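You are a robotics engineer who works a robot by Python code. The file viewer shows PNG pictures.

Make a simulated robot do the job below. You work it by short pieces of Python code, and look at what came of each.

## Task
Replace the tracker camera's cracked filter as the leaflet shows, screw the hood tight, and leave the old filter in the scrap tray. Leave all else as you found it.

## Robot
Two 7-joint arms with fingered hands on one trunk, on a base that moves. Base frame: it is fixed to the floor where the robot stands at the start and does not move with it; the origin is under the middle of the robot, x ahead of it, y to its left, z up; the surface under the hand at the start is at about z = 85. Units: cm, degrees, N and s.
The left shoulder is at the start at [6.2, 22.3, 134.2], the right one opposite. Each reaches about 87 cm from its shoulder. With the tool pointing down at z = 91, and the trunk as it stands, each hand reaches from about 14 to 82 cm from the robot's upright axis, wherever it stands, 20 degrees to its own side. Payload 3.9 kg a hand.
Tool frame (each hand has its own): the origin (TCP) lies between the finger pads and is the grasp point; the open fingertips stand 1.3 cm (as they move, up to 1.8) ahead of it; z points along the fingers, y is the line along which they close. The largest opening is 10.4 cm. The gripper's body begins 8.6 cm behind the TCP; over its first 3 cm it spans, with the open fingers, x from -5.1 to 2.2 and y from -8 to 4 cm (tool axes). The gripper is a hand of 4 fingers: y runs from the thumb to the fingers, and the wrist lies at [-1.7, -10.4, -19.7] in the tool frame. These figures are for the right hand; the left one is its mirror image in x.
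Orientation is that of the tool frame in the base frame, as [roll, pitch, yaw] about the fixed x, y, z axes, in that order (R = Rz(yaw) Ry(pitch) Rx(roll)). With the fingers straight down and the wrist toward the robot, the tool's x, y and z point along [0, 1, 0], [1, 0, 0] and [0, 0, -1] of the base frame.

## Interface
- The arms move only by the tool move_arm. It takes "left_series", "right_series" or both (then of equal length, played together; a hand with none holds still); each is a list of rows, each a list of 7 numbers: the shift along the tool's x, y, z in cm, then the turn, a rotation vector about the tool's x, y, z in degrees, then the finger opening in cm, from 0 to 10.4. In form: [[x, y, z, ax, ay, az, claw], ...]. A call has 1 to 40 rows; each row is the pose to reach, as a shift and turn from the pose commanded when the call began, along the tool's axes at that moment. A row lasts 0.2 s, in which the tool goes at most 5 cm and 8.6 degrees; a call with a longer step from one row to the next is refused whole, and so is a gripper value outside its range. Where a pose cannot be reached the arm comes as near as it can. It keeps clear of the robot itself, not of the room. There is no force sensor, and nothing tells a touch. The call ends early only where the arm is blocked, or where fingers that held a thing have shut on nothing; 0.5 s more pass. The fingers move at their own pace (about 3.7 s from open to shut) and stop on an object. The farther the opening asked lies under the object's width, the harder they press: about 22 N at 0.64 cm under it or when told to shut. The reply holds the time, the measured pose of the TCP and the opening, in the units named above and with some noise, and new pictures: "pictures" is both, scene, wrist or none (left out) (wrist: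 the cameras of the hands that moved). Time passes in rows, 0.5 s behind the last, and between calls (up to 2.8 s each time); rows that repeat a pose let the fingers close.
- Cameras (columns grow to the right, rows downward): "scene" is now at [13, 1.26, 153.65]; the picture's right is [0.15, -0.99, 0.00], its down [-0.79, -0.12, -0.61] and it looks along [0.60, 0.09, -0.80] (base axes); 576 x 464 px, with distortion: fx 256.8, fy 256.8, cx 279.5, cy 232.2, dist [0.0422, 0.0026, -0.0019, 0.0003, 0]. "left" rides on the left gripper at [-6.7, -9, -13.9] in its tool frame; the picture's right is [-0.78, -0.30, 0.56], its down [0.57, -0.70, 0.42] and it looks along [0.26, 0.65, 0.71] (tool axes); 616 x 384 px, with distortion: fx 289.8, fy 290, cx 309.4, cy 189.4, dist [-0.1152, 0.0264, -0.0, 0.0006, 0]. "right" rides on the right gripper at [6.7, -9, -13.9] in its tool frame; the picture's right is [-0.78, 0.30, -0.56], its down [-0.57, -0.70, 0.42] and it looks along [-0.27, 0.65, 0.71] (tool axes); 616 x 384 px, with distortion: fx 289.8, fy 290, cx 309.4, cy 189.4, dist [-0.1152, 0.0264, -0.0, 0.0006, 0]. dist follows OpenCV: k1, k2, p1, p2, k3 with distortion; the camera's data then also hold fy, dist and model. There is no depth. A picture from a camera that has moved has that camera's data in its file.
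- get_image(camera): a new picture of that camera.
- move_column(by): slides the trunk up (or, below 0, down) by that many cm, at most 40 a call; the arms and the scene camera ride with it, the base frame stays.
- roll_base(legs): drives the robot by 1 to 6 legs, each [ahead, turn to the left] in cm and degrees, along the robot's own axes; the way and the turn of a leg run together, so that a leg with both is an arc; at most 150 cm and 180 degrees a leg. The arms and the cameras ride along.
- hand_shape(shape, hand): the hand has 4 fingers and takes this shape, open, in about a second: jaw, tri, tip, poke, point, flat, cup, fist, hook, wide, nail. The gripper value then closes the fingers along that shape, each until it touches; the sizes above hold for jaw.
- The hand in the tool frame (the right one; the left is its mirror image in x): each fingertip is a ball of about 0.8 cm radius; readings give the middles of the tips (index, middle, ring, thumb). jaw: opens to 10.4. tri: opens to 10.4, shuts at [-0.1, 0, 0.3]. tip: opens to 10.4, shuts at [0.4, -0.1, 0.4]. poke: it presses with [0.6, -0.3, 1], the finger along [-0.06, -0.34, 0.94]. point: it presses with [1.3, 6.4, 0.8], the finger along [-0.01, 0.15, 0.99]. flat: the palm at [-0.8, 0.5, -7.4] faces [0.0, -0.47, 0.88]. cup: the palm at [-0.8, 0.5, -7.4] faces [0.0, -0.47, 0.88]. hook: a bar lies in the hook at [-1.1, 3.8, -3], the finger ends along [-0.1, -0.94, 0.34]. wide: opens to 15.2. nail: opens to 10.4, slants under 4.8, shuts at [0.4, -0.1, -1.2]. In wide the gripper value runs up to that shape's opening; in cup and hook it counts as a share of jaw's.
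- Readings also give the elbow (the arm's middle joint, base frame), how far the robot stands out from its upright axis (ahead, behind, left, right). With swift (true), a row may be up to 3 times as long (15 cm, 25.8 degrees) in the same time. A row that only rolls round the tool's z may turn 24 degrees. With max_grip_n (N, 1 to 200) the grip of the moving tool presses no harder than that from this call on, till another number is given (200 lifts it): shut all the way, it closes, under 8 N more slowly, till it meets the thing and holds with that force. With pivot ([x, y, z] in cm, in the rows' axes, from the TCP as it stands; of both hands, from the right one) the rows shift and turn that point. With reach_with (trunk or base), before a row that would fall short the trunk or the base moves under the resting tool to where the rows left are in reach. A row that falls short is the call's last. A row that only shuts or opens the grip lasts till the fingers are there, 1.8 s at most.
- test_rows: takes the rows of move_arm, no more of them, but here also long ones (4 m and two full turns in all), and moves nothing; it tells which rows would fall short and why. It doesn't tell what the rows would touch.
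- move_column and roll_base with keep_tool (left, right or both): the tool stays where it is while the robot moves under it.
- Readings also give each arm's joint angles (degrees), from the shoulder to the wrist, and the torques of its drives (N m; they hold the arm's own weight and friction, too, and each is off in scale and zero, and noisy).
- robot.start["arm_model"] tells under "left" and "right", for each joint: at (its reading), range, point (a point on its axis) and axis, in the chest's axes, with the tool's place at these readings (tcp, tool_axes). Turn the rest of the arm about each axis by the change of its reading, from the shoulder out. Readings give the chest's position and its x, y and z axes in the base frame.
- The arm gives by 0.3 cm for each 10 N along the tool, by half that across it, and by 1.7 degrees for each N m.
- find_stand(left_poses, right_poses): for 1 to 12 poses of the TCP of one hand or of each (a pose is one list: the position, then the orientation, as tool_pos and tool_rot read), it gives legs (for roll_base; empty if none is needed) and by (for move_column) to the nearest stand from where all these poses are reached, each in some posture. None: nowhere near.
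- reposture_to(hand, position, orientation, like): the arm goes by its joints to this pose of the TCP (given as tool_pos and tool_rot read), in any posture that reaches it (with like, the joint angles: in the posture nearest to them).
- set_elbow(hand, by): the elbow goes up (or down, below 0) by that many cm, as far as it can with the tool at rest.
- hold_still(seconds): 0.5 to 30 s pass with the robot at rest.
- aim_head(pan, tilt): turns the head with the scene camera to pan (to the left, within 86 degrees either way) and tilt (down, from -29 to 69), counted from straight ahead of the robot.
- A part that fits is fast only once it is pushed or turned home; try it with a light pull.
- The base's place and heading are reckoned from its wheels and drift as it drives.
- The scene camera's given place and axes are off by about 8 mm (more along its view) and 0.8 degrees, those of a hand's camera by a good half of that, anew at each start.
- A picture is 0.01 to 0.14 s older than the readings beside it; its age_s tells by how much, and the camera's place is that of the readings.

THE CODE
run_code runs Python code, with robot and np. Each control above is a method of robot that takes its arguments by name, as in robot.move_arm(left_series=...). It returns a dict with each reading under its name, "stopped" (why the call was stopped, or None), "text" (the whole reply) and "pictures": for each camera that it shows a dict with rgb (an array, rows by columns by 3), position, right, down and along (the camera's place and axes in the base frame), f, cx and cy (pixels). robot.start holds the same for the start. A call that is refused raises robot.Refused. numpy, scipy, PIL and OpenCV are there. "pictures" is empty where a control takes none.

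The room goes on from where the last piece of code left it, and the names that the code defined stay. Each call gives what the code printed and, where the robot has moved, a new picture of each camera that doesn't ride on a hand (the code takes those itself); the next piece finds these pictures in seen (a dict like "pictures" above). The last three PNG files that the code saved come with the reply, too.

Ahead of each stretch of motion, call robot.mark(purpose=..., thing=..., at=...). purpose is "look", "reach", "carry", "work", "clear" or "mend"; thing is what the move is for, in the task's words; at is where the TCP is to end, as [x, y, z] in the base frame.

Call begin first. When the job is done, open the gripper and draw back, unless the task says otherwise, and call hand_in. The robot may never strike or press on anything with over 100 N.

Request:
begin()

```text
The code runs in /workdir/runs/start0.
t: 0.0
left_tool_pos: [37.97, 47.29, 115.31]
left_tool_rot: [179.9, 0.0, 89.9]
left_gripper_width: 10.37
left_shape: jaw
left_fingertips: [[-1.26, 5.89, 0.32], [1.06, 6.0, 0.44], [3.52, 6.02, 0.02], [0.01, -5.96, 0.16]]
left_joint angles: [-21.5, 42.7, 41.3, 136.5, 60.8, -90.3, 4.8]
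left_joint torques: [3.52, 9.75, 6.23, 4.53, -0.69, 0.9, 0.14]
left_elbow: [-1.01, 43.15, 115.22]
right_tool_pos: [46.42, -4.53, 115.59]
right_tool_rot: [180.0, 0.0, 90.0]
right_gripper_width: 10.38
right_shape: jaw
right_fingertips: [[1.19, 5.85, 0.3], [-1.11, 6.0, 0.4], [-3.5, 5.94, -0.03], [-0.01, -5.99, 0.13]]
right_joint angles: [19.5, -3.9, -34.6, 127.6, -17.2, -114.9, 30.5]
right_joint torques: [13.57, -3.64, 0.76, 7.23, -0.52, 0.78, -0.04]
right_elbow: [18.71, -17.94, 107.55]
trunk travel left (down, up): [-79.3, 14.7]
robot x, y, heading: [-0.12, 0.27, 0.2]
stands out: [54.1, 23.5, 52.6, 28.7]
chest position: [-0.0, -0.01, 133.95]
chest axes: [[1.0, 0.0, -0.0001], [0.0, 1.0, -0.0002], [0.0001, 0.0002, 1.0]]
head pan, tilt: [8.8, 52.7]
at 0 s; pictures: scene
```

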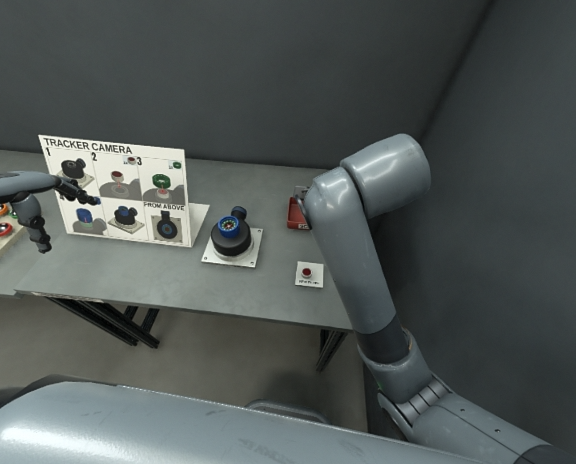

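```python
from PIL import Image
import cv2, json
print(robot.start.keys())
print(robot.start['arm_model'])
def sv(pic,name,scale=2,crop=None):
    im=Image.fromarray(np.asarray(pic['rgb']).astype(np.uint8))
    if crop: im=im.crop(crop)
    im=im.resize((int(im.width*scale),int(im.height*scale)),Image.LANCZOS)
    im.save(name)
P={}
for c in ['scene','left','right']:
    r=robot.get_image(camera=c)
    P[c]=r['pictures'][c]
    print({k:v for k,v in P[c].items() if k!='rgb'})
sv(P['scene'],'a.png',6,(20,120,220,260))
sv(P['left'],'b.png',2)
sv(P['right'],'c.png',2)
```

```text
dict_keys(['stopped', 'text', 't', 'left_tool_pos', 'left_tool_rot', 'left_gripper_width', 'left_shape', 'left_fingertips', 'left_joint angles', 'left_joint torques', 'left_elbow', 'right_tool_pos', 'right_tool_rot', 'right_gripper_width', 'right_shape', 'right_fingertips', 'right_joint angles', 'right_joint torques', 'right_elbow', 'trunk travel left (down, up)', 'robot x, y, heading', 'stands out', 'chest position', 'chest axes', 'head pan, tilt', 'pictures', 'arm_model'])
{'left': {'at': [-21.51, 42.71, 41.31, 136.46, 60.76, -90.26, 4.82], 'range': [[-66.0, 170.0], [-23.0, 147.0], [-147.0, 147.0], [2.0, 144.0], [-164.0, 164.0], [-115.0, 115.0], [-172.0, 172.0]], 'point': [[6.99, 15.33, 0.01], [6.23, 22.24, 0.15], [3.36, 27.97, -5.71], [-0.94, 43.03, -18.87], [8.77, 44.7, -13.31], [27.56, 48.88, 0.98], [30.87, 48.88, -3.41]], 'axis': [[0.0, -0.9553, -0.2957], [0.9304, 0.1084, -0.3501], [0.3307, -0.6598, 0.6747], [0.4956, -0.487, -0.7192], [-0.793, 0.0842, -0.6034], [-0.0672, -0.9965, -0.0507], [-0.6019, -0.0001, 0.7986]], 'slides': [False, False, False, False, False, False, False], 'tcp': [38.0, 47.2, -18.67], 'tool_axes': [[0.0, 1.0, 0.0002], [1.0, 0.0, 0.0001], [0.0001, 0.0002, -1.0]]}, 'right':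 {'at': [19.54, -3.88, -34.65, 127.57, -17.21, -114.94, 30.52], 'range': [[-66.0, 170.0], [-23.0, 147.0], [-147.0, 147.0], [2.0, 144.0], [-164.0, 164.0], [-115.0, 115.0], [-172.0, 172.0]], 'point': [[6.99, -15.37, 0.01], [7.67, -22.29, 0.12], [10.38, -21.57, -8.09], [18.81, -17.95, -26.38], [24.86, -11.56, -19.29], [35.93, -6.2, 1.3], [39.24, -6.2, -3.1]], 'axis': [[0.0, -0.9554, 0.2954], [-0.9424, -0.0988, -0.3197], [0.3123, 0.0836, -0.9463], [0.6346, -0.7596, 0.1423], [0.3699, 0.4603, 0.807], [0.4055, -0.8615, 0.3055], [0.6019, 0.0001, -0.7986]], 'slides': [False, False, False, False, False, False, False], 'tcp': [46.38, -4.52, -18.36], 'tool_axes': [[0.0, 1.0, 0.0002], [1.0, 0.0, 0.0001], [0.0001, 0.0002, -1.0]]}}
{'position': array([ 13.  ,   1.26, 153.65]), 'right': array([ 1.530e-01, -9.882e-01,  1.000e-04]), 'down': array([-0.7862, -0.1218, -0.6059]), 'along': array([ 0.5987,  0.0926, -0.7956]), 'f': 256.8, 'cx': 279.5, 'cy': 232.2, 'fy': 256.8, 'dist': array([ 0.0422,  0.0026, -0.0019,  0.0003,  0.    ]), 'model': 'radial', 'age_s': 0.031}
{'position': array([ 29.04,  40.46, 129.22]), 'right': array([-0.2966, -0.776 , -0.5565]), 'down': array([-0.7014,  0.5725, -0.4245]), 'along': array([ 0.6481,  0.2645, -0.7142]), 'f': 289.8, 'cx': 309.4, 'cy': 189.4, 'fy': 290.0, 'dist': array([-0.1152,  0.0264, -0.    ,  0.0006,  0.    ]), 'model': 'radial', 'age_s': 0.029}
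{'position': array([ 37.36,   2.22, 129.53]), 'right': array([ 0.2964, -0.775 ,  0.5581]), 'down': array([-0.7012, -0.5733, -0.4238]), 'along': array([ 0.6484, -0.2657, -0.7134]), 'f': 289.8, 'cx': 309.4, 'cy': 189.4, 'fy': 290.0, 'dist': array([-0.1152,  0.0264, -0.    ,  0.0006,  0.    ]), 'model': 'radial', 'age_s': 0.023}
at 0 s; pictures: a.png, b.png, c.png
```

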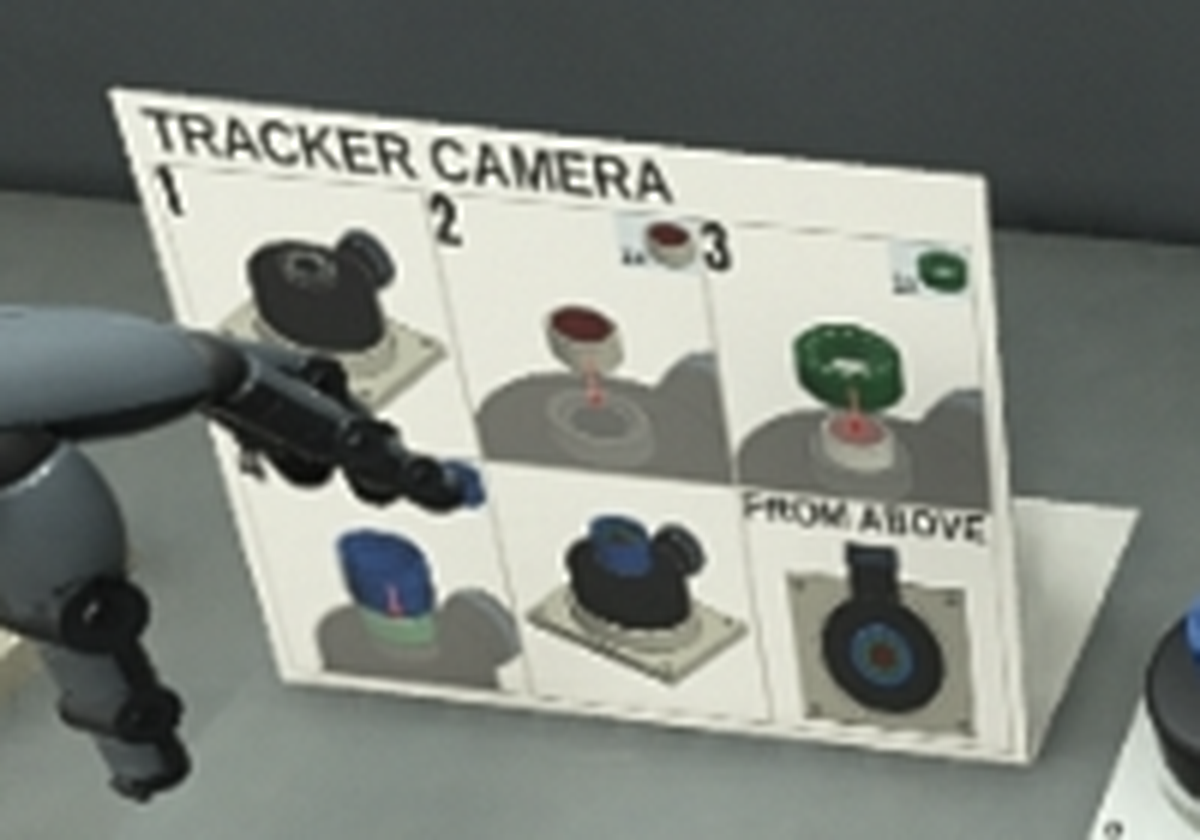

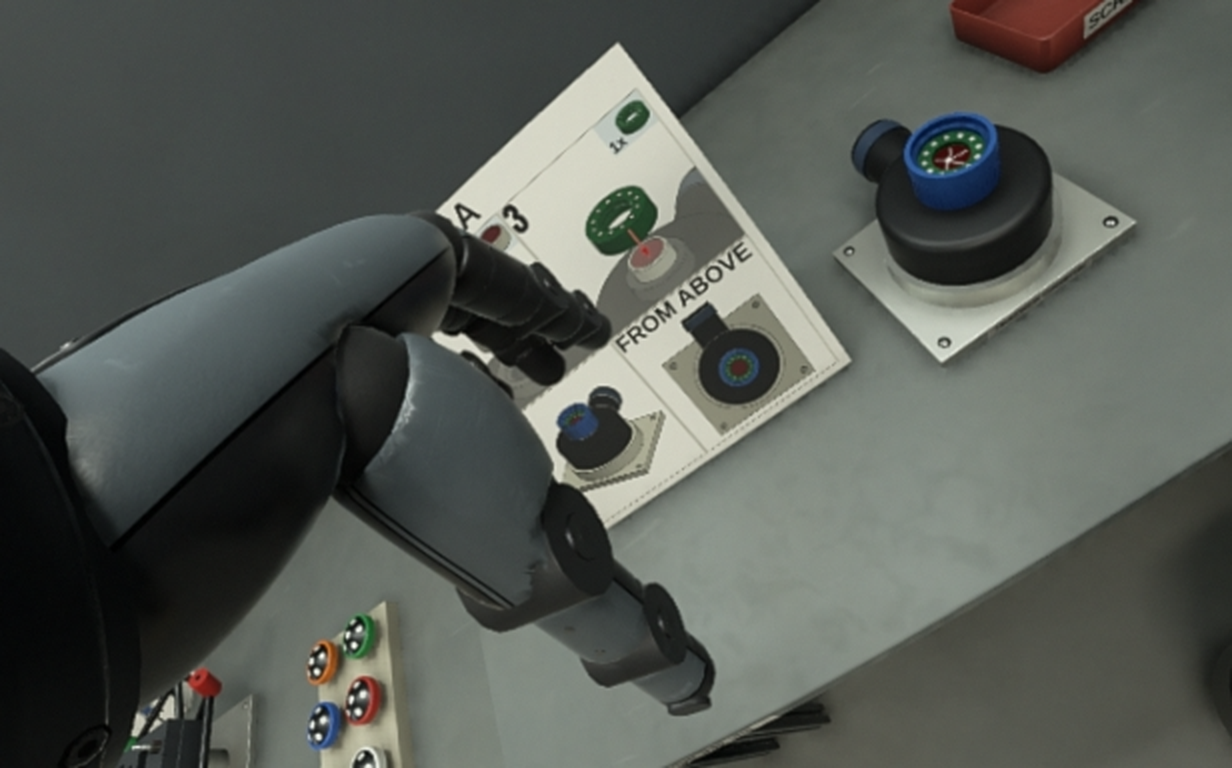

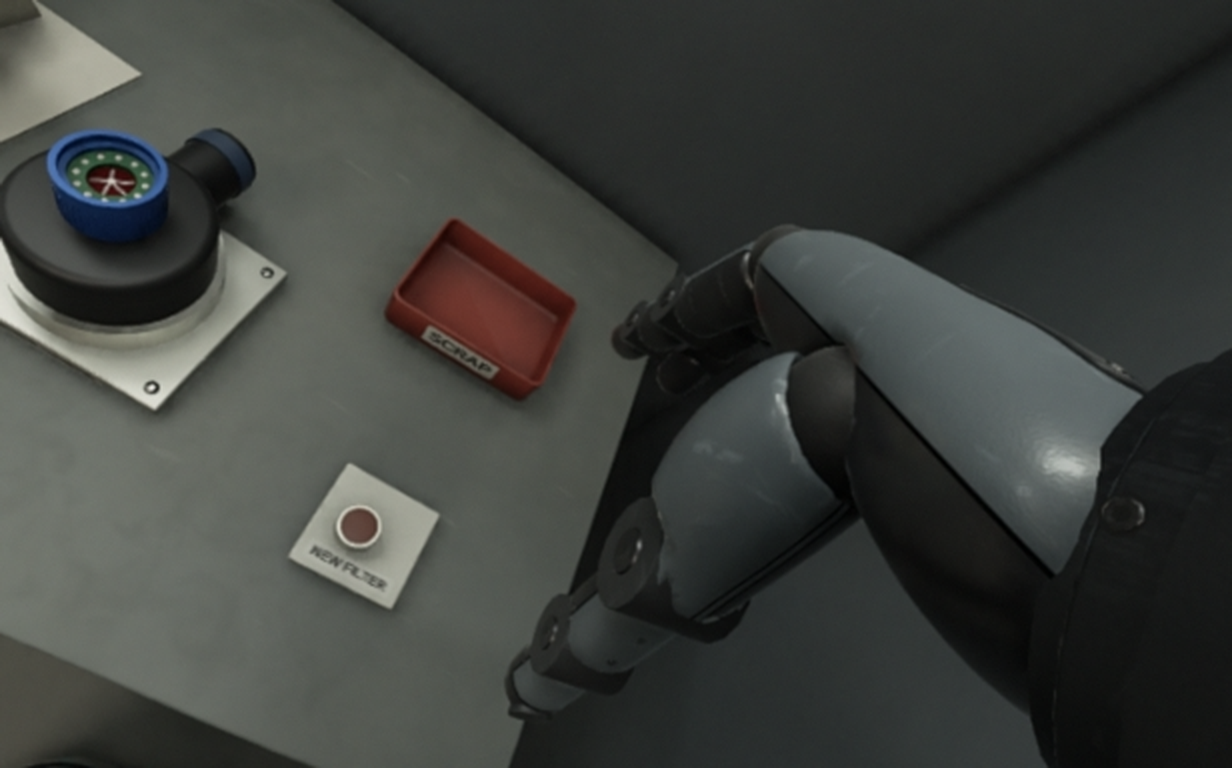

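```python
def avg(c,n=8):
    acc=None
    for i in range(n):
        r=robot.get_image(camera=c); p=r['pictures'][c]
        a=np.asarray(p['rgb']).astype(float)
        acc=a if acc is None else acc+a
    p=dict(p); p['rgb']=np.clip(acc/n+0.5,0,255).astype(np.uint8); p['reading']={k:v for k,v in r.items() if k!='pictures'}
    return p
P0={c:avg(c) for c in ['scene','left','right']}
sv(P0['scene'],'a.png',8,(190,180,340,300))
sv(P0['left'],'b.png',7,(400,30,580,190))
sv(P0['right'],'c.png',7,(0,50,160,210))
print(P0['right']['reading'])
```

```text
{'stopped': None, 'text': 'taken', 'taken': ''}
at 0 s; pictures: a.png, b.png, c.png
```

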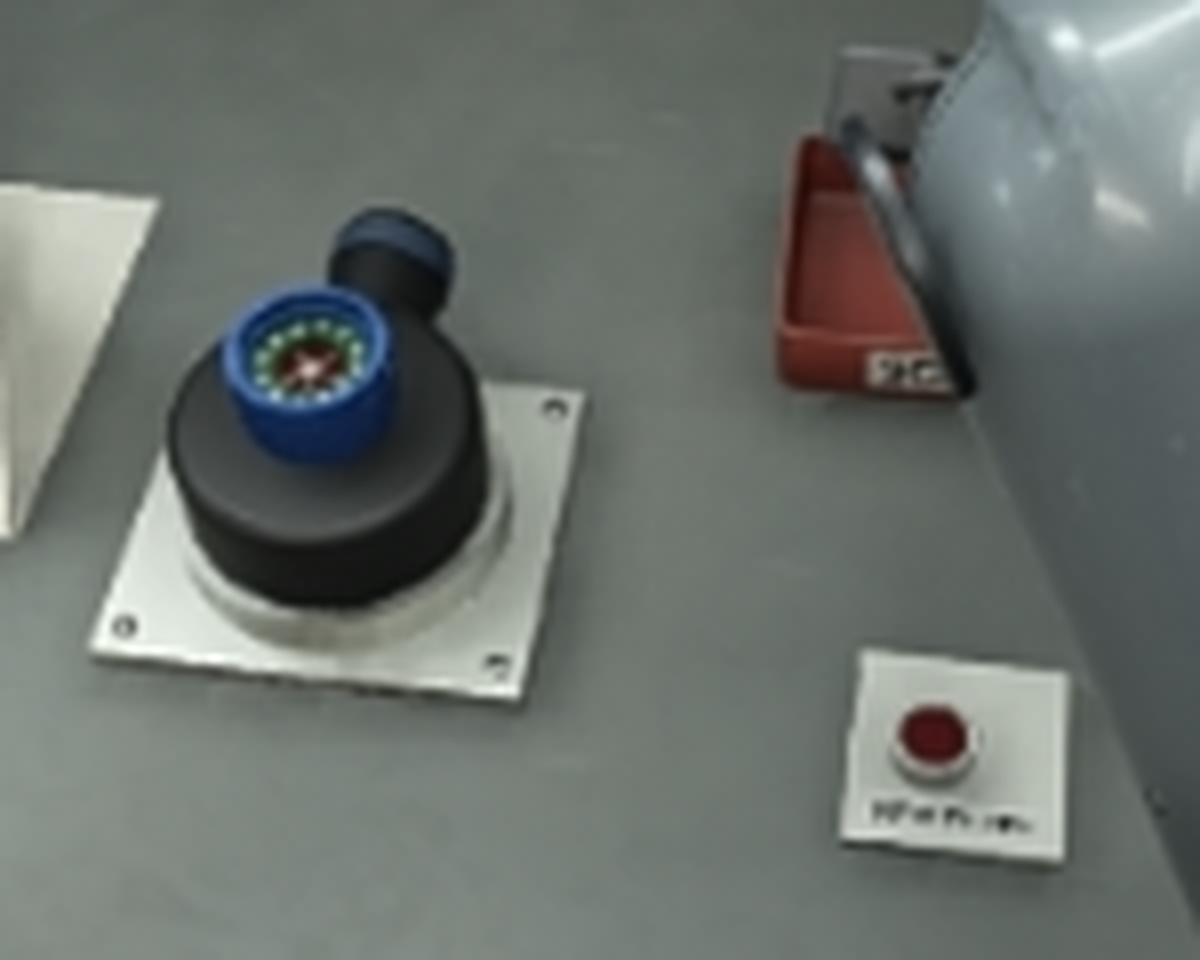

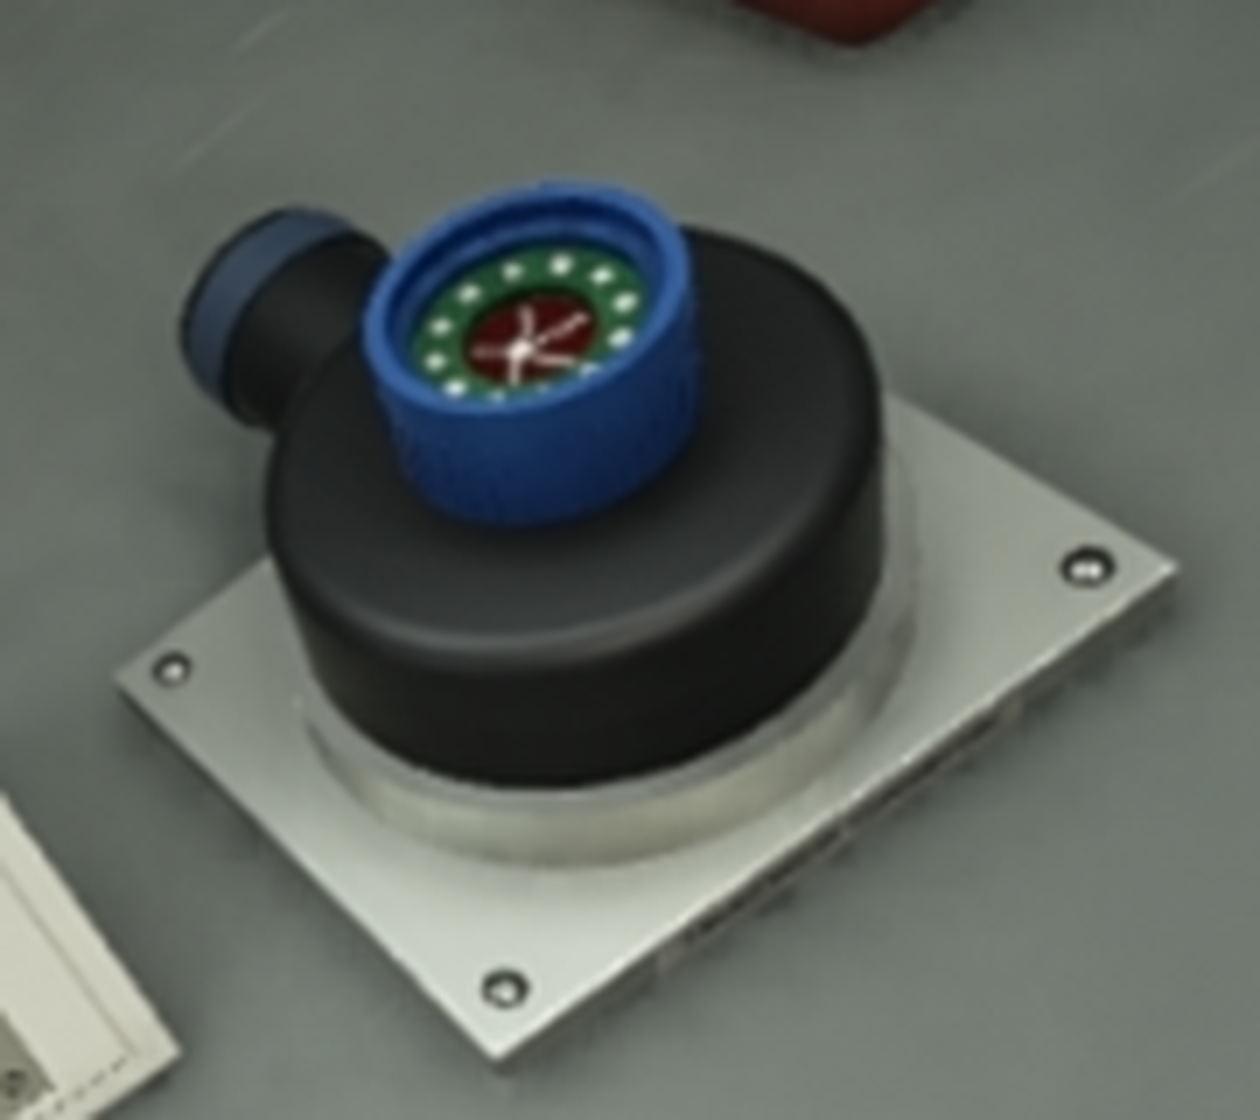

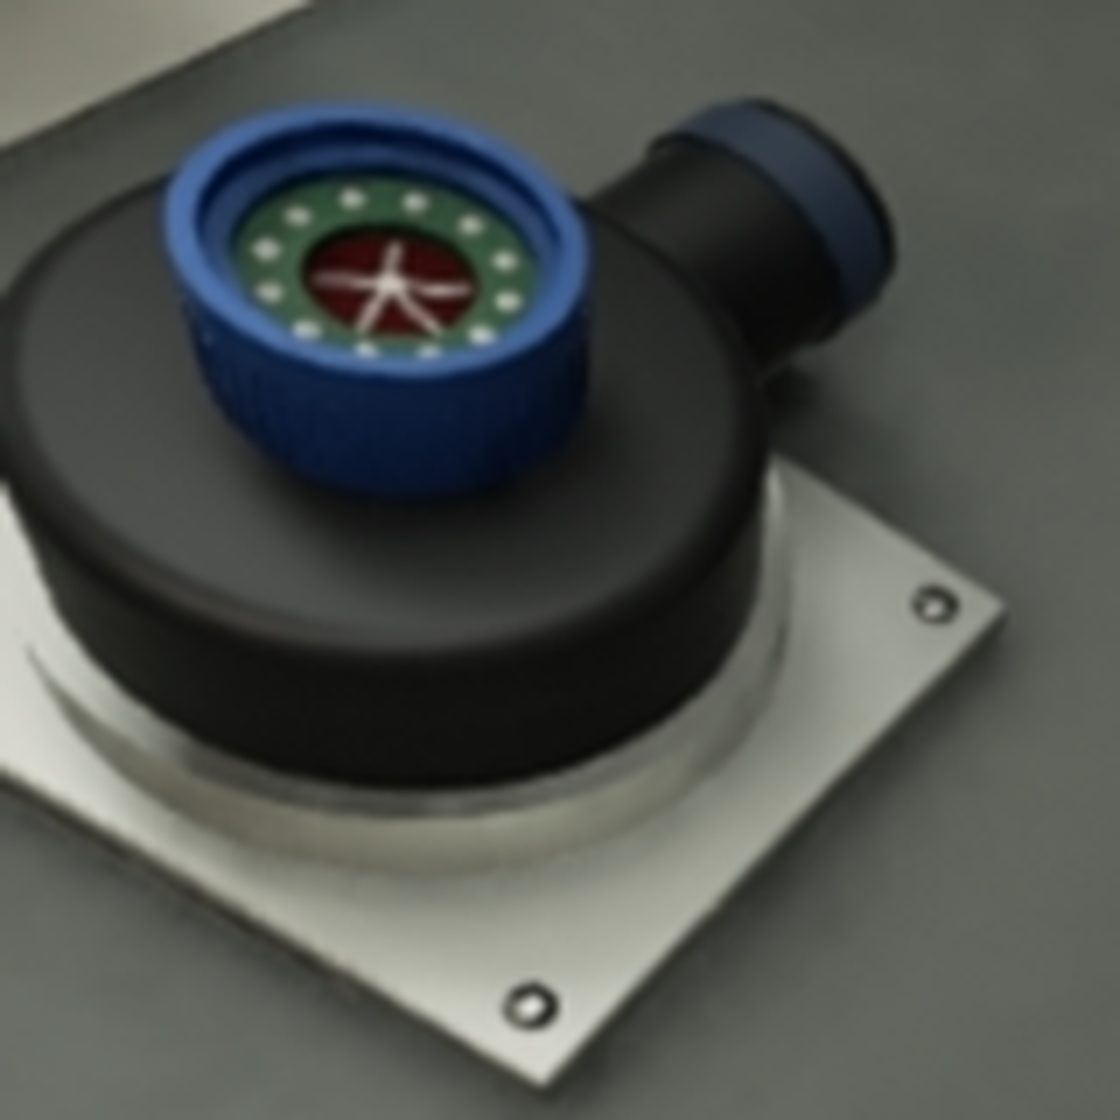

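```python
from scipy.spatial.transform import Rotation as Rot
from scipy.optimize import least_squares
np.set_printoptions(precision=3,suppress=True,linewidth=160)
def K(p): return np.array([[p['f'],0,p['cx']],[0,p['fy'],p['cy']],[0,0,1.]])
def RC(p):
    M=np.array([p['right'],p['down'],p['along']],float).T
    u,s,vt=np.linalg.svd(M); return u@vt
def proj(p,X):
    X=np.atleast_2d(np.asarray(X,float)); c=(X-p['position'])@RC(p)
    x=c[:,0]/c[:,2]; y=c[:,1]/c[:,2]; k1,k2,p1,p2,k3=p['dist']; r2=x*x+y*y
    f=1+k1*r2+k2*r2*r2+k3*r2**3
    xd=x*f+2*p1*x*y+p2*(r2+2*x*x); yd=y*f+p1*(r2+2*y*y)+2*p2*x*y
    return np.c_[p['f']*xd+p['cx'],p['fy']*yd+p['cy']]
def ray(p,uv):
    n=cv2.undistortPointsIter(np.array(uv,float).reshape(-1,1,2),K(p),np.array(p['dist'],float),None,None,(3,100,1e-10)).reshape(-1,2)
    d=np.c_[n,np.ones(len(n))]@RC(p).T
    return d/np.linalg.norm(d,axis=1,keepdims=True)
def onz(p,uv,z):
    d=ray(p,uv); t=(z-p['position'][2])/d[:,2]; return p['position']+d*t[:,None]
def tri(obs):
    A=np.zeros((3,3)); b=np.zeros(3)
    for p,uv in obs:
        d=ray(p,uv)[0]; M=np.eye(3)-np.outer(d,d); A+=M; b+=M@p['position']
    X=np.linalg.solve(A,b)
    return X,[np.round(proj(p,X)[0]-uv,1) for p,uv in obs]
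def px(X,Y,x0,y0,s): return np.array([x0+X/s-.5,y0+Y/s-.5])
S=lambda X,Y:(P0['scene'],px(X,Y,190,180,8))
L=lambda X,Y:(P0['left'],px(X,Y,400,30,7))
R_=lambda X,Y:(P0['right'],px(X,Y,0,50,7))
R2=lambda X,Y:(P0['right'],px(X,Y,0,0,2))
L2=lambda X,Y:(P0['left'],px(X,Y,0,0,2))
pts={'crack':[S(309,368),L(521,351),R_(389,284)],
'screw_nr':[S(497,667),L(1087,567),R_(531,1005)],
'screw_nl':[S(124,627),L(505,989)],
'screw_fr':[S(555,408),R_(935,605)],
'corner_nr':[S(520,698),L(1180,567),R_(545,1087)],
'hoodtop':[S(307,346),L(528,298),R_(377,239)],
'newf':[S(934,735),R2(359,526)],
'card1':[S(862,651),R2(350,463)],
'card2':[S(1070,672),R2(440,515)],
'card3':[S(1063,862),R2(391,608)],
'card4':[S(840,840),R2(289,557)],
'leafbase':[S(160,200),R2(142,73)],
'leafcorner':[S(10,540),L(181,1052)],
}
for k,o in pts.items(): print(k,*tri(o))
print(tri(pts['crack'][1:]),tri(pts['hoodtop'][1:]),tri(pts['screw_nr'][1:]))
sv(P0['left'],'a.png',6,(200,10,440,270))
sv(P0['right'],'b.png',6,(130,100,310,320))
sv(P0['scene'],'c.png',7,(30,125,200,255))
```

```text
crack [57.277 23.84  95.375] [array([-2. , -1.1]), array([3.9, 1.9]), array([5. , 0.1])]
screw_nr [51.198 16.206 86.32 ] [array([-1.6, -1.2]), array([3. , 1.8]), array([4. , 0.7])]
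screw_nl [51.58  30.69  84.968] [array([ 0.3, -1.1]), array([1.3, 1.8])]
screw_fr [60.409 15.282 90.7  ] [array([-0.7, -1. ]), array([0.3, 2.7])]
corner_nr [50.107 15.038 86.127] [array([-1.4, -1.1]), array([3. , 1.8]), array([3.7, 0.5])]
hoodtop [57.016 23.626 96.88 ] [array([-2.1, -0.8]), array([4. , 1.7]), array([5.6, 0. ])]
newf [50.551 -0.452 86.165] [array([-1.6, -0.1]), array([3.1, 1.5])]
card1 [54.598  2.616 84.843] [array([-1.6, -0.3]), array([2.8, 1.9])]
card2 [55.701 -5.597 83.174] [array([-1.5,  0.3]), array([2.9, 0.7])]
card3 [47.381 -5.723 83.618] [array([-1.5,  0.2]), array([3. , 0.8])]
card4 [46.683  2.413 84.522] [array([-1.3, -0.2]), array([2.5, 1.5])]
leafbase [69.468 34.147 89.567] [array([-0. , -0.4]), array([-0.4,  0.9])]
leafcorner [55.432 37.02  84.055] [array([ 0.2, -1.2]), array([1.4, 1.9])]
(array([57.135, 24.158, 95.753]), [array([2.3, 1.9]), array([ 1.5, -3.1])]) (array([56.844, 23.965, 97.228]), [array([2.3, 2. ]), array([ 1.5, -3.2])]) (array([51.103, 16.545, 86.879]), [array([1.8, 1.1]), array([ 1., -2.])])
at 0 s; pictures: a.png, b.png, c.png
```

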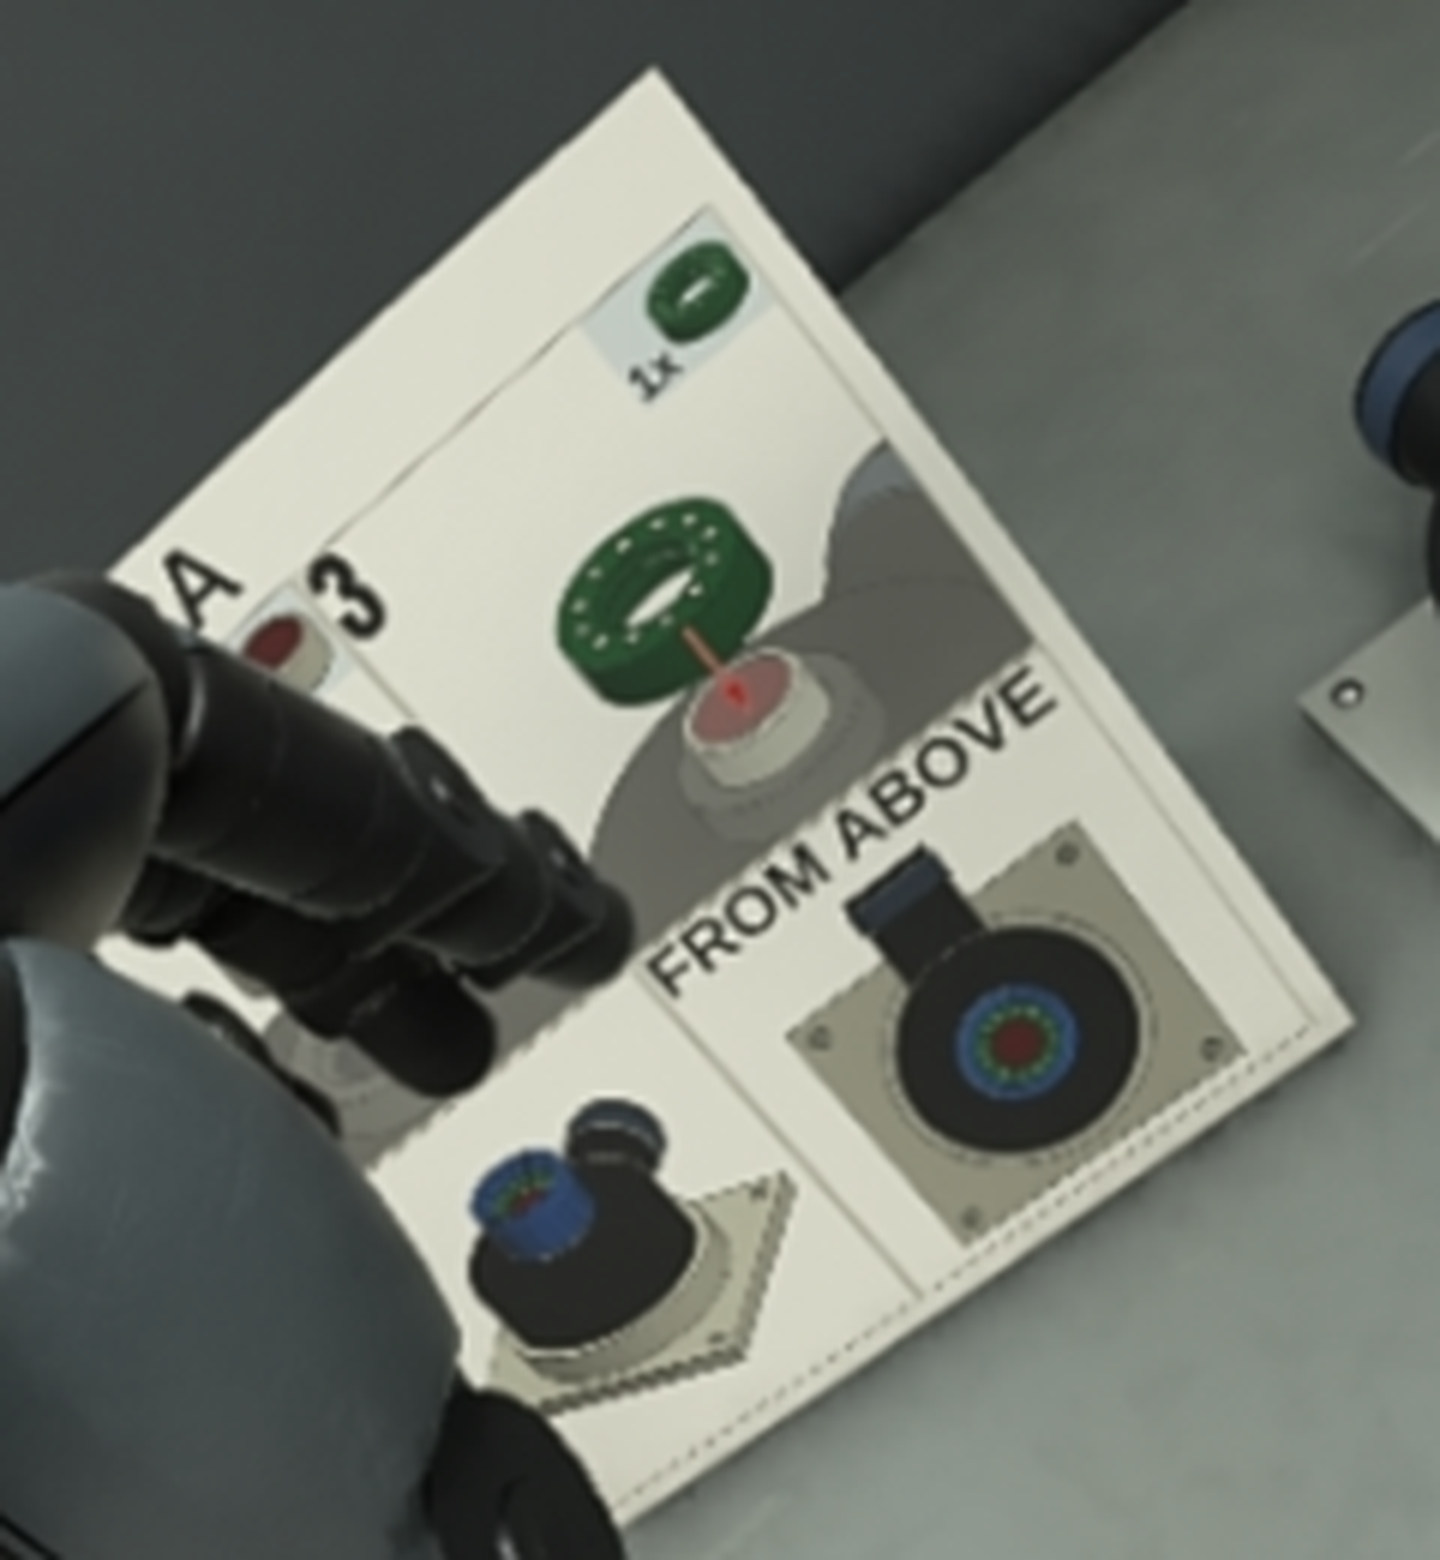

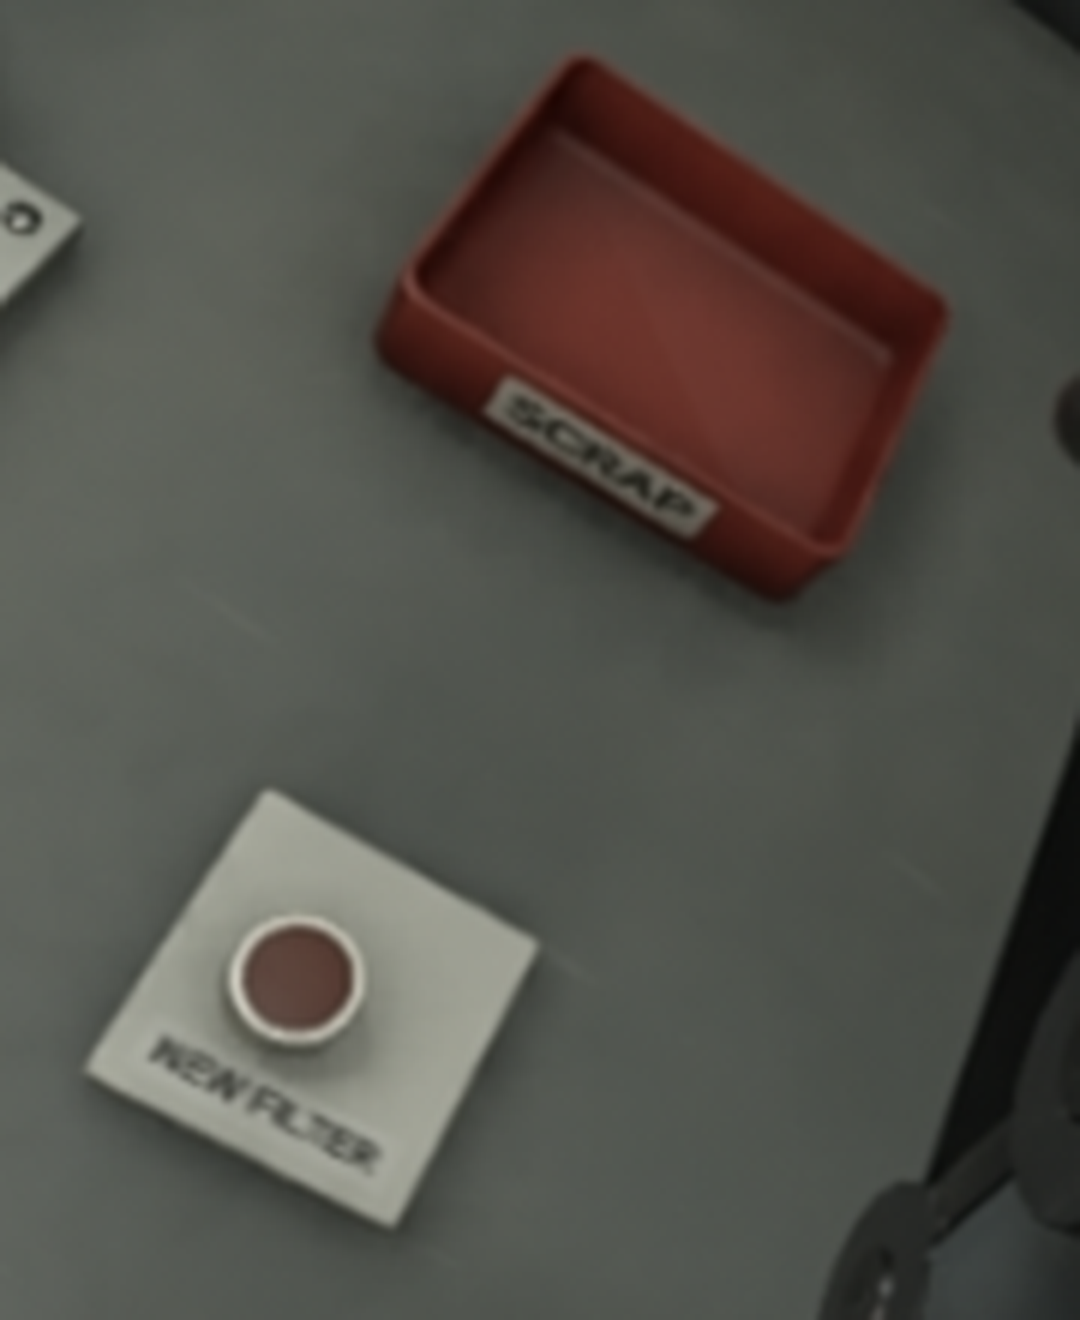

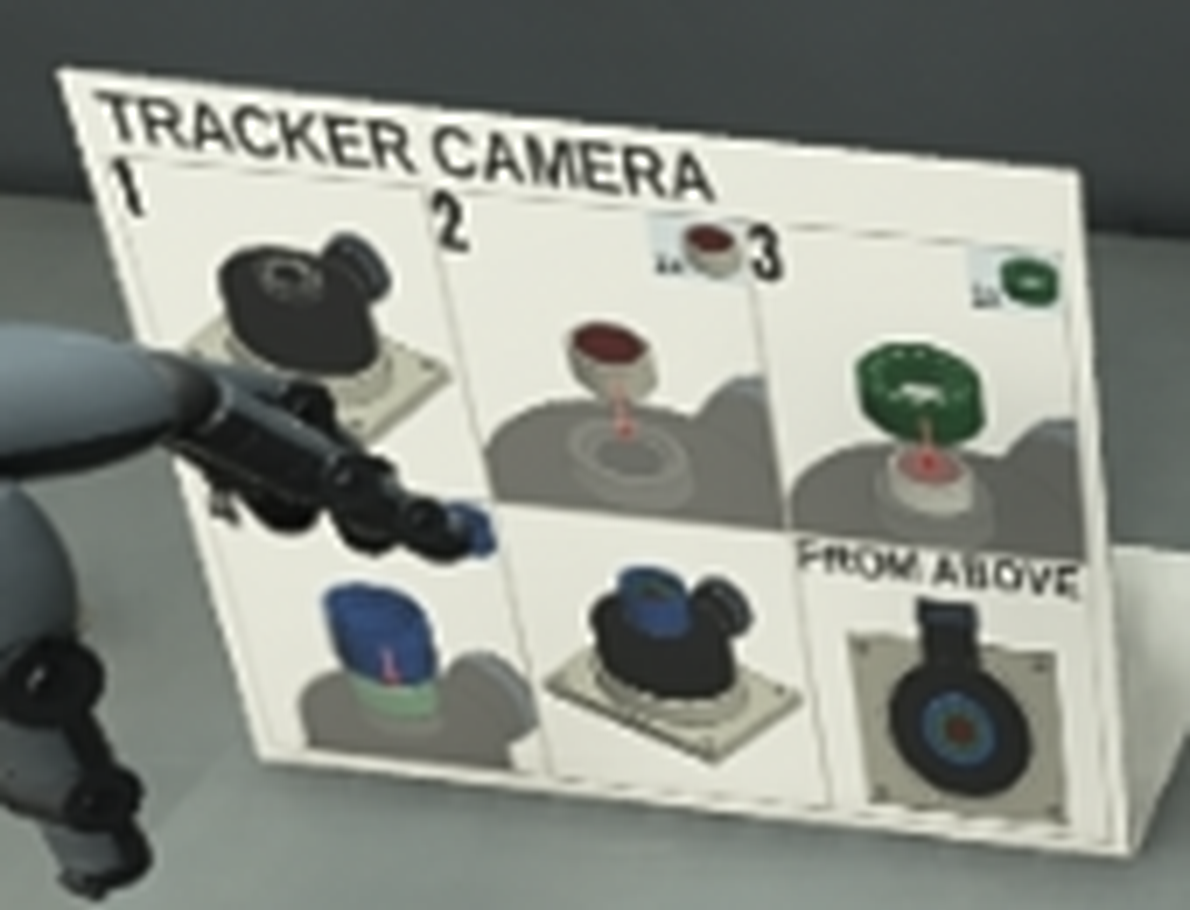

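```python
for i in range(3):
    p=robot.get_image(camera='left')['pictures']['left']; print(p['position'],p['along'])
Lb=lambda X,Y:(P0['left'],px(X,Y,200,10,6))
Sb=lambda X,Y:(P0['scene'],px(X,Y,30,125,7))
Rb=lambda X,Y:(P0['right'],px(X,Y,130,100,6))
pts['leaftop']=[Sb(1081,171),Lb(654,66)]
pts['leafcorner']=[Sb(1130,857),Lb(1356,1022)]
pts['leafdot']=[Sb(958,730),Lb(1016,1043)]
pts['leafarrow']=[Sb(928,462),Lb(736,693)]
pts['card1']=[S(862,651),Rb(267,788)]
pts['card2']=[S(1070,672),Rb(541,944)]
pts['card3']=[S(1063,862),Rb(394,1229)]
pts['card4']=[S(840,840),Rb(83,1071)]
pts['newf']=[S(934,735),Rb(297,977)]
pts['label1']=[S(868,351),Rb(506,376)]
pts['label2']=[S(866,387),Rb(483,412)]
pts['corner_fr']=[S(586,391),R_(1006,606)]
pts['corner_nl']=[S(89,655),L(497,1061)]
def corr(p,e):
    q=dict(p); R=RC(p); q['position']=p['position']+R@e[:3]; R=R@Rot.from_rotvec(np.radians(e[3:6])).as_matrix()
    q['right'],q['down'],q['along']=R.T; return q
names=list(pts); cams=['scene','left','right']
def camname(p): return [c for c in cams if P0[c] is p][0]
def res(v):
    E={c:v[6*i:6*i+6] for i,c in enumerate(cams)}; C={c:corr(P0[c],E[c]) for c in cams}
    X={n:v[18+3*i:21+3*i] for i,n in enumerate(names)}; zt,zs,zp=v[-3:]
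    r=[]
    for n in names:
        for p,uv in pts[n]: r+=list((proj(C[camname(p)],X[n])[0]-uv)/0.3)
    r+=list(E['scene']/np.array([.5,.5,.8,.5,.5,.5]))
    for c in cams[1:]: r+=list(E[c]/.3)
    for n in ['card1','card2','card3','card4','leafbase','leafcorner']: r.append((X[n][2]-zt-.15)/.1)
    for n in names:
        if n.startswith('screw'): r.append((X[n][2]-zs)/.02)
        if n.startswith('corner'): r.append((X[n][2]-zp)/.02)
    r.append((zt-85)/1.)
    return np.array(r)
v0=np.r_[np.zeros(18),np.concatenate([tri(pts[n])[0] for n in names]),85,86,86]
s=least_squares(res,v0,loss='soft_l1'); v=s.x
print(s.cost,v[:18].reshape(3,6),v[-3:])
for i,n in enumerate(names): print(n,v[18+3*i:21+3*i])
E={c:v[6*i:6*i+6] for i,c in enumerate(cams)}
cr=corr(P0['right'],E['right']); zt_=v[18+3*names.index('hoodtop')+2]
a=onz(cr,[R_(165,215)[1],R_(590,260)[1],R_(345,104)[1],R_(410,376)[1]],zt_); print(a,np.linalg.norm(a[0]-a[1]),np.linalg.norm(a[2]-a[3]))
a=onz(cr,[Rb(229,977)[1],Rb(365,977)[1]],86.5); print(np.linalg.norm(a[0]-a[1]))
```

```text
[ 29.04  40.46 129.22] [ 0.648  0.265 -0.714]
[ 29.04  40.46 129.22] [ 0.648  0.265 -0.714]
[ 29.04  40.46 129.22] [ 0.648  0.265 -0.714]
8.243657996213722 [[-0.302  0.054 -0.291  0.396 -0.405 -0.106]
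 [ 0.285  0.18   0.224 -0.359 -0.013 -0.027]
 [ 0.328 -0.168 -0.103 -0.178  0.04   0.296]] [85.421 86.306 86.065]
crack [57.413 24.279 95.295]
screw_nr [51.285 16.624 86.305]
screw_nl [50.776 31.154 86.307]
screw_fr [63.804 17.024 86.306]
corner_nr [50.204 15.431 86.065]
hoodtop [57.124 24.081 96.789]
newf [50.417 -0.049 87.199]
card1 [54.568  3.032 85.569]
card2 [54.842 -4.952 85.576]
card3 [46.91  -5.181 85.579]
card4 [46.612  2.779 85.55 ]
leafbase [73.502 37.512 85.565]
leafcorner [54.402 37.265 85.59 ]
leaftop [ 69.662  37.561 111.357]
leafdot [56.95  44.911 90.312]
leafarrow [ 63.062  45.004 100.831]
label1 [67.202  4.332 88.389]
label2 [68.256  4.404 84.716]
corner_fr [65.024 15.999 86.065]
corner_nl [49.589 32.233 86.064]
[[55.27  26.128 96.789]
 [59.192 21.839 96.789]
 [58.918 26.414 96.789]
 [55.368 21.825 96.789]] 5.81106958935783 5.8024527910378305
3.14252450872131
at 0 s; pictures: none, as the robot has not moved
```

```python
from PIL import ImageDraw
def circ(c,r,n=72,R=np.eye(3)):
    t=np.linspace(0,2*np.pi,n); return np.array(c)+np.c_[r*np.cos(t),r*np.sin(t),0*t]@R.T
def over(p,curves,crop,scale,name=None,gamma=1,dots=()):
    a=(255*(np.asarray(p['rgb'])/255.)**gamma).astype(np.uint8)
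    im=Image.fromarray(a).crop(crop); im=im.resize((int(im.width*scale),int(im.height*scale)),Image.LANCZOS); d=ImageDraw.Draw(im)
    cols=['yellow','red','cyan','magenta','white','orange']
    for i,c in enumerate(curves):
        uv=(proj(p,c)+.5-np.array(crop[:2]))*scale
        for q in uv: d.ellipse([q[0]-1,q[1]-1,q[0]+1,q[1]+1],fill=cols[i%6])
    for i,c in enumerate(dots):
        q=((proj(p,c)+.5-np.array(crop[:2]))*scale)[0]; d.ellipse([q[0]-4,q[1]-4,q[0]+4,q[1]+4],outline=cols[i%6])
    if name: im.save(name)
    return im
c=[57.2,24.08]
cv=[circ(c+[96.8],2.9),circ(c+[93.4],2.9),circ(c+[92.9],6.0),circ(c+[95.7],1.25)]
over(corr(P0['left'],E['left']),cv,(400,30,580,190),6,'a.png',.7)
over(corr(P0['right'],E['right']),cv,(0,50,160,210),6,'b.png',.7)
AM=robot.start['arm_model']
def Rdown(phi):
    a=np.radians(phi); y=np.array([np.cos(a),np.sin(a),0]); z=np.array([0,0,-1.]); return np.c_[np.cross(y,z),y,z]
def fk(h,q,chest=np.array([0,0,133.95]),full=False):
    m=AM[h]; R=np.eye(3); t=np.zeros(3); ptsj=[]
    for i in range(7):
        ax=np.array(m['axis'][i]); ax=ax/np.linalg.norm(ax); pt=np.array(m['point'][i]); ptsj.append(R@pt+t+chest)
        Ri=Rot.from_rotvec(ax*np.radians(q[i]-m['at'][i])).as_matrix(); ti=pt-Ri@pt
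        t=R@ti+t; R=R@Ri
    p=R@np.array(m['tcp'])+t+chest; Rt=R@np.array(m['tool_axes']).T
    return (p,Rt,ptsj) if full else (p,Rt)
def ik(h,p,R,q0,chest=np.array([0,0,133.95])):
    rg=np.array(AM[h]['range'])
    def f(q):
        pp,RR=fk(h,q,chest); return np.r_[pp-p,np.degrees(Rot.from_matrix(RR@R.T).as_rotvec())*.5,(q-q0)*0.002]
    s=least_squares(f,np.clip(q0,rg[:,0]+1.1,rg[:,1]-1.1),bounds=(rg[:,0]+1,rg[:,1]-1)); return s.x,np.linalg.norm(s.fun[:6])
for h,ph0 in [('left',0),('right',40)]:
    q,_=ik(h,np.array([57.2,24.1,95.3]),Rdown(ph0),np.array(AM[h]['at']))
    for sg in (1,-1):
        qq=q.copy()
        for k in range(0,10):
            ph=ph0+sg*k*20; qq,e=ik(h,np.array([57.2,24.1,95.3]),Rdown(ph),qq); print(h,ph,qq.round(0),round(e,2),fk(h,qq,full=True)[2][3].round(0))
```

```text
left 0 [  6.  19. -14. 106.   8. -71.  21.] 0.0 [ 13.  31. 107.]
left 20 [  7.  12. -15. 103.  -9. -77.  39.] 0.0 [ 14.  27. 106.]
left 40 [ 10.   6. -16.  97. -22. -85.  57.] 0.0 [ 15.  24. 106.]
left 60 [ 15.   1. -14.  89. -31. -94.  74.] 0.0 [ 18.  22. 107.]
left 80 [  22.   -3.  -11.   80.  -35. -103.   90.] 0.0 [ 20.  19. 108.]
left 100 [  29.   -6.   -5.   69.  -37. -111.  106.] 0.0 [ 23.  18. 110.]
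left 120 [  39.  -12.   11.   57.  -44. -114.  121.] 0.0 [ 27.  14. 113.]
left 140 [  52.  -15.   37.   44.  -55. -114.  137.] 0.0 [ 30.  13. 118.]
left 160 [  63.  -12.   59.   33.  -60. -114.  156.] 0.0 [ 33.  14. 121.]
left 180 [  76.   -8.  104.   28.  -89. -108.  171.] 0.59 [ 35.  15. 126.]
left 0 [  6.  19. -14. 106.   8. -71.  21.] 0.0 [ 13.  31. 107.]
left -20 [  8.  25. -12. 106.  27. -69.   0.] 0.0 [ 14.  34. 108.]
left -40 [ 11.  30. -11. 102.  46. -71. -22.] 0.0 [ 16.  36. 110.]
left -60 [ 17.  32. -10.  95.  61. -77. -43.] 0.0 [ 19.  37. 111.]
left -80 [ 24.  33. -11.  86.  71. -86. -63.] 0.0 [ 22.  37. 113.]
left -100 [ 32.  33. -15.  75.  76. -96. -81.] 0.0 [ 25.  36. 115.]
left -120 [  40.   32.  -21.   64.   78. -104.  -99.] 0.0 [ 29.  34. 117.]
left -140 [  48.   29.  -28.   55.   77. -111. -118.] 0.0 [ 31.  32. 119.]
left -160 [  54.   29.  -40.   50.   79. -114. -135.] 0.0 [ 33.  30. 122.]
left -180 [  59.   30.  -55.   51.   83. -114. -150.] 0.0 [ 34.  30. 123.]
right 40 [ 44. -20. -40.  51.   6. -57.  19.] 0.0 [ 25.  -8. 115.]
right 60 [ 49. -18. -37.  50.  25. -56.  -8.] 0.0 [ 27.  -9. 117.]
right 80 [ 59. -18. -32.  37.  45. -58. -38.] 0.0 [ 29.  -8. 121.]
right 100 [ 76. -16. -55.  21.  91. -58. -64.] 1.52 [ 32.  -6. 126.]
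right 120 [ 77. -16. -52.  21.  91. -67. -82.] 4.28 [ 32.  -6. 127.]
right 140 [ 78. -16. -52.  21.  91. -76. -98.] 6.94 [ 32.  -6. 127.]
right 160 [  79.  -17.  -55.   21.   91.  -84. -113.] 9.25 [ 31.  -5. 128.]
right 180 [  81.  -19.  -61.   21.   91.  -91. -128.] 11.01 [ 31.  -4. 128.]
right 200 [  83.  -21.  -68.   21.   91.  -95. -145.] 12.04 [ 30.  -3. 128.]
right 220 [  85.  -22.  -79.   23.   93.  -97. -161.] 12.24 [ 30.  -3. 129.]
right 40 [ 44. -20. -40.  51.   6. -57.  19.] 0.0 [ 25.  -8. 115.]
right 20 [ 46. -22. -45.  47.  -6. -61.  47.] 0.0 [ 25.  -7. 116.]
right 0 [ 56. -22. -59.  39.   3. -69.  76.] 0.0 [ 27.  -6. 119.]
right -20 [  83.  -22. -106.   35.   62.  -69.  109.] 0.62 [ 29.  -3. 127.]
right -40 [  85.  -22. -104.   36.   66.  -79.  124.] 3.34 [ 29.  -3. 127.]
right -60 [  86.  -22. -101.   35.   72.  -86.  139.] 6.01 [ 30.  -3. 128.]
right -80 [ 87. -22. -98.  34.  79. -91. 153.] 8.4 [ 30.  -3. 128.]
right -100 [ 87. -22. -94.  31.  86. -95. 168.] 10.32 [ 30.  -2. 128.]
right -120 [ 88. -22. -94.  22.  99. -95. 171.] 12.56 [ 30.  -2. 129.]
right -140 [  98.  -22. -139.   19.  163.  -88.  171.] 15.87 [ 30.  -2. 131.]
at 0 s; pictures: a.png, b.png
```

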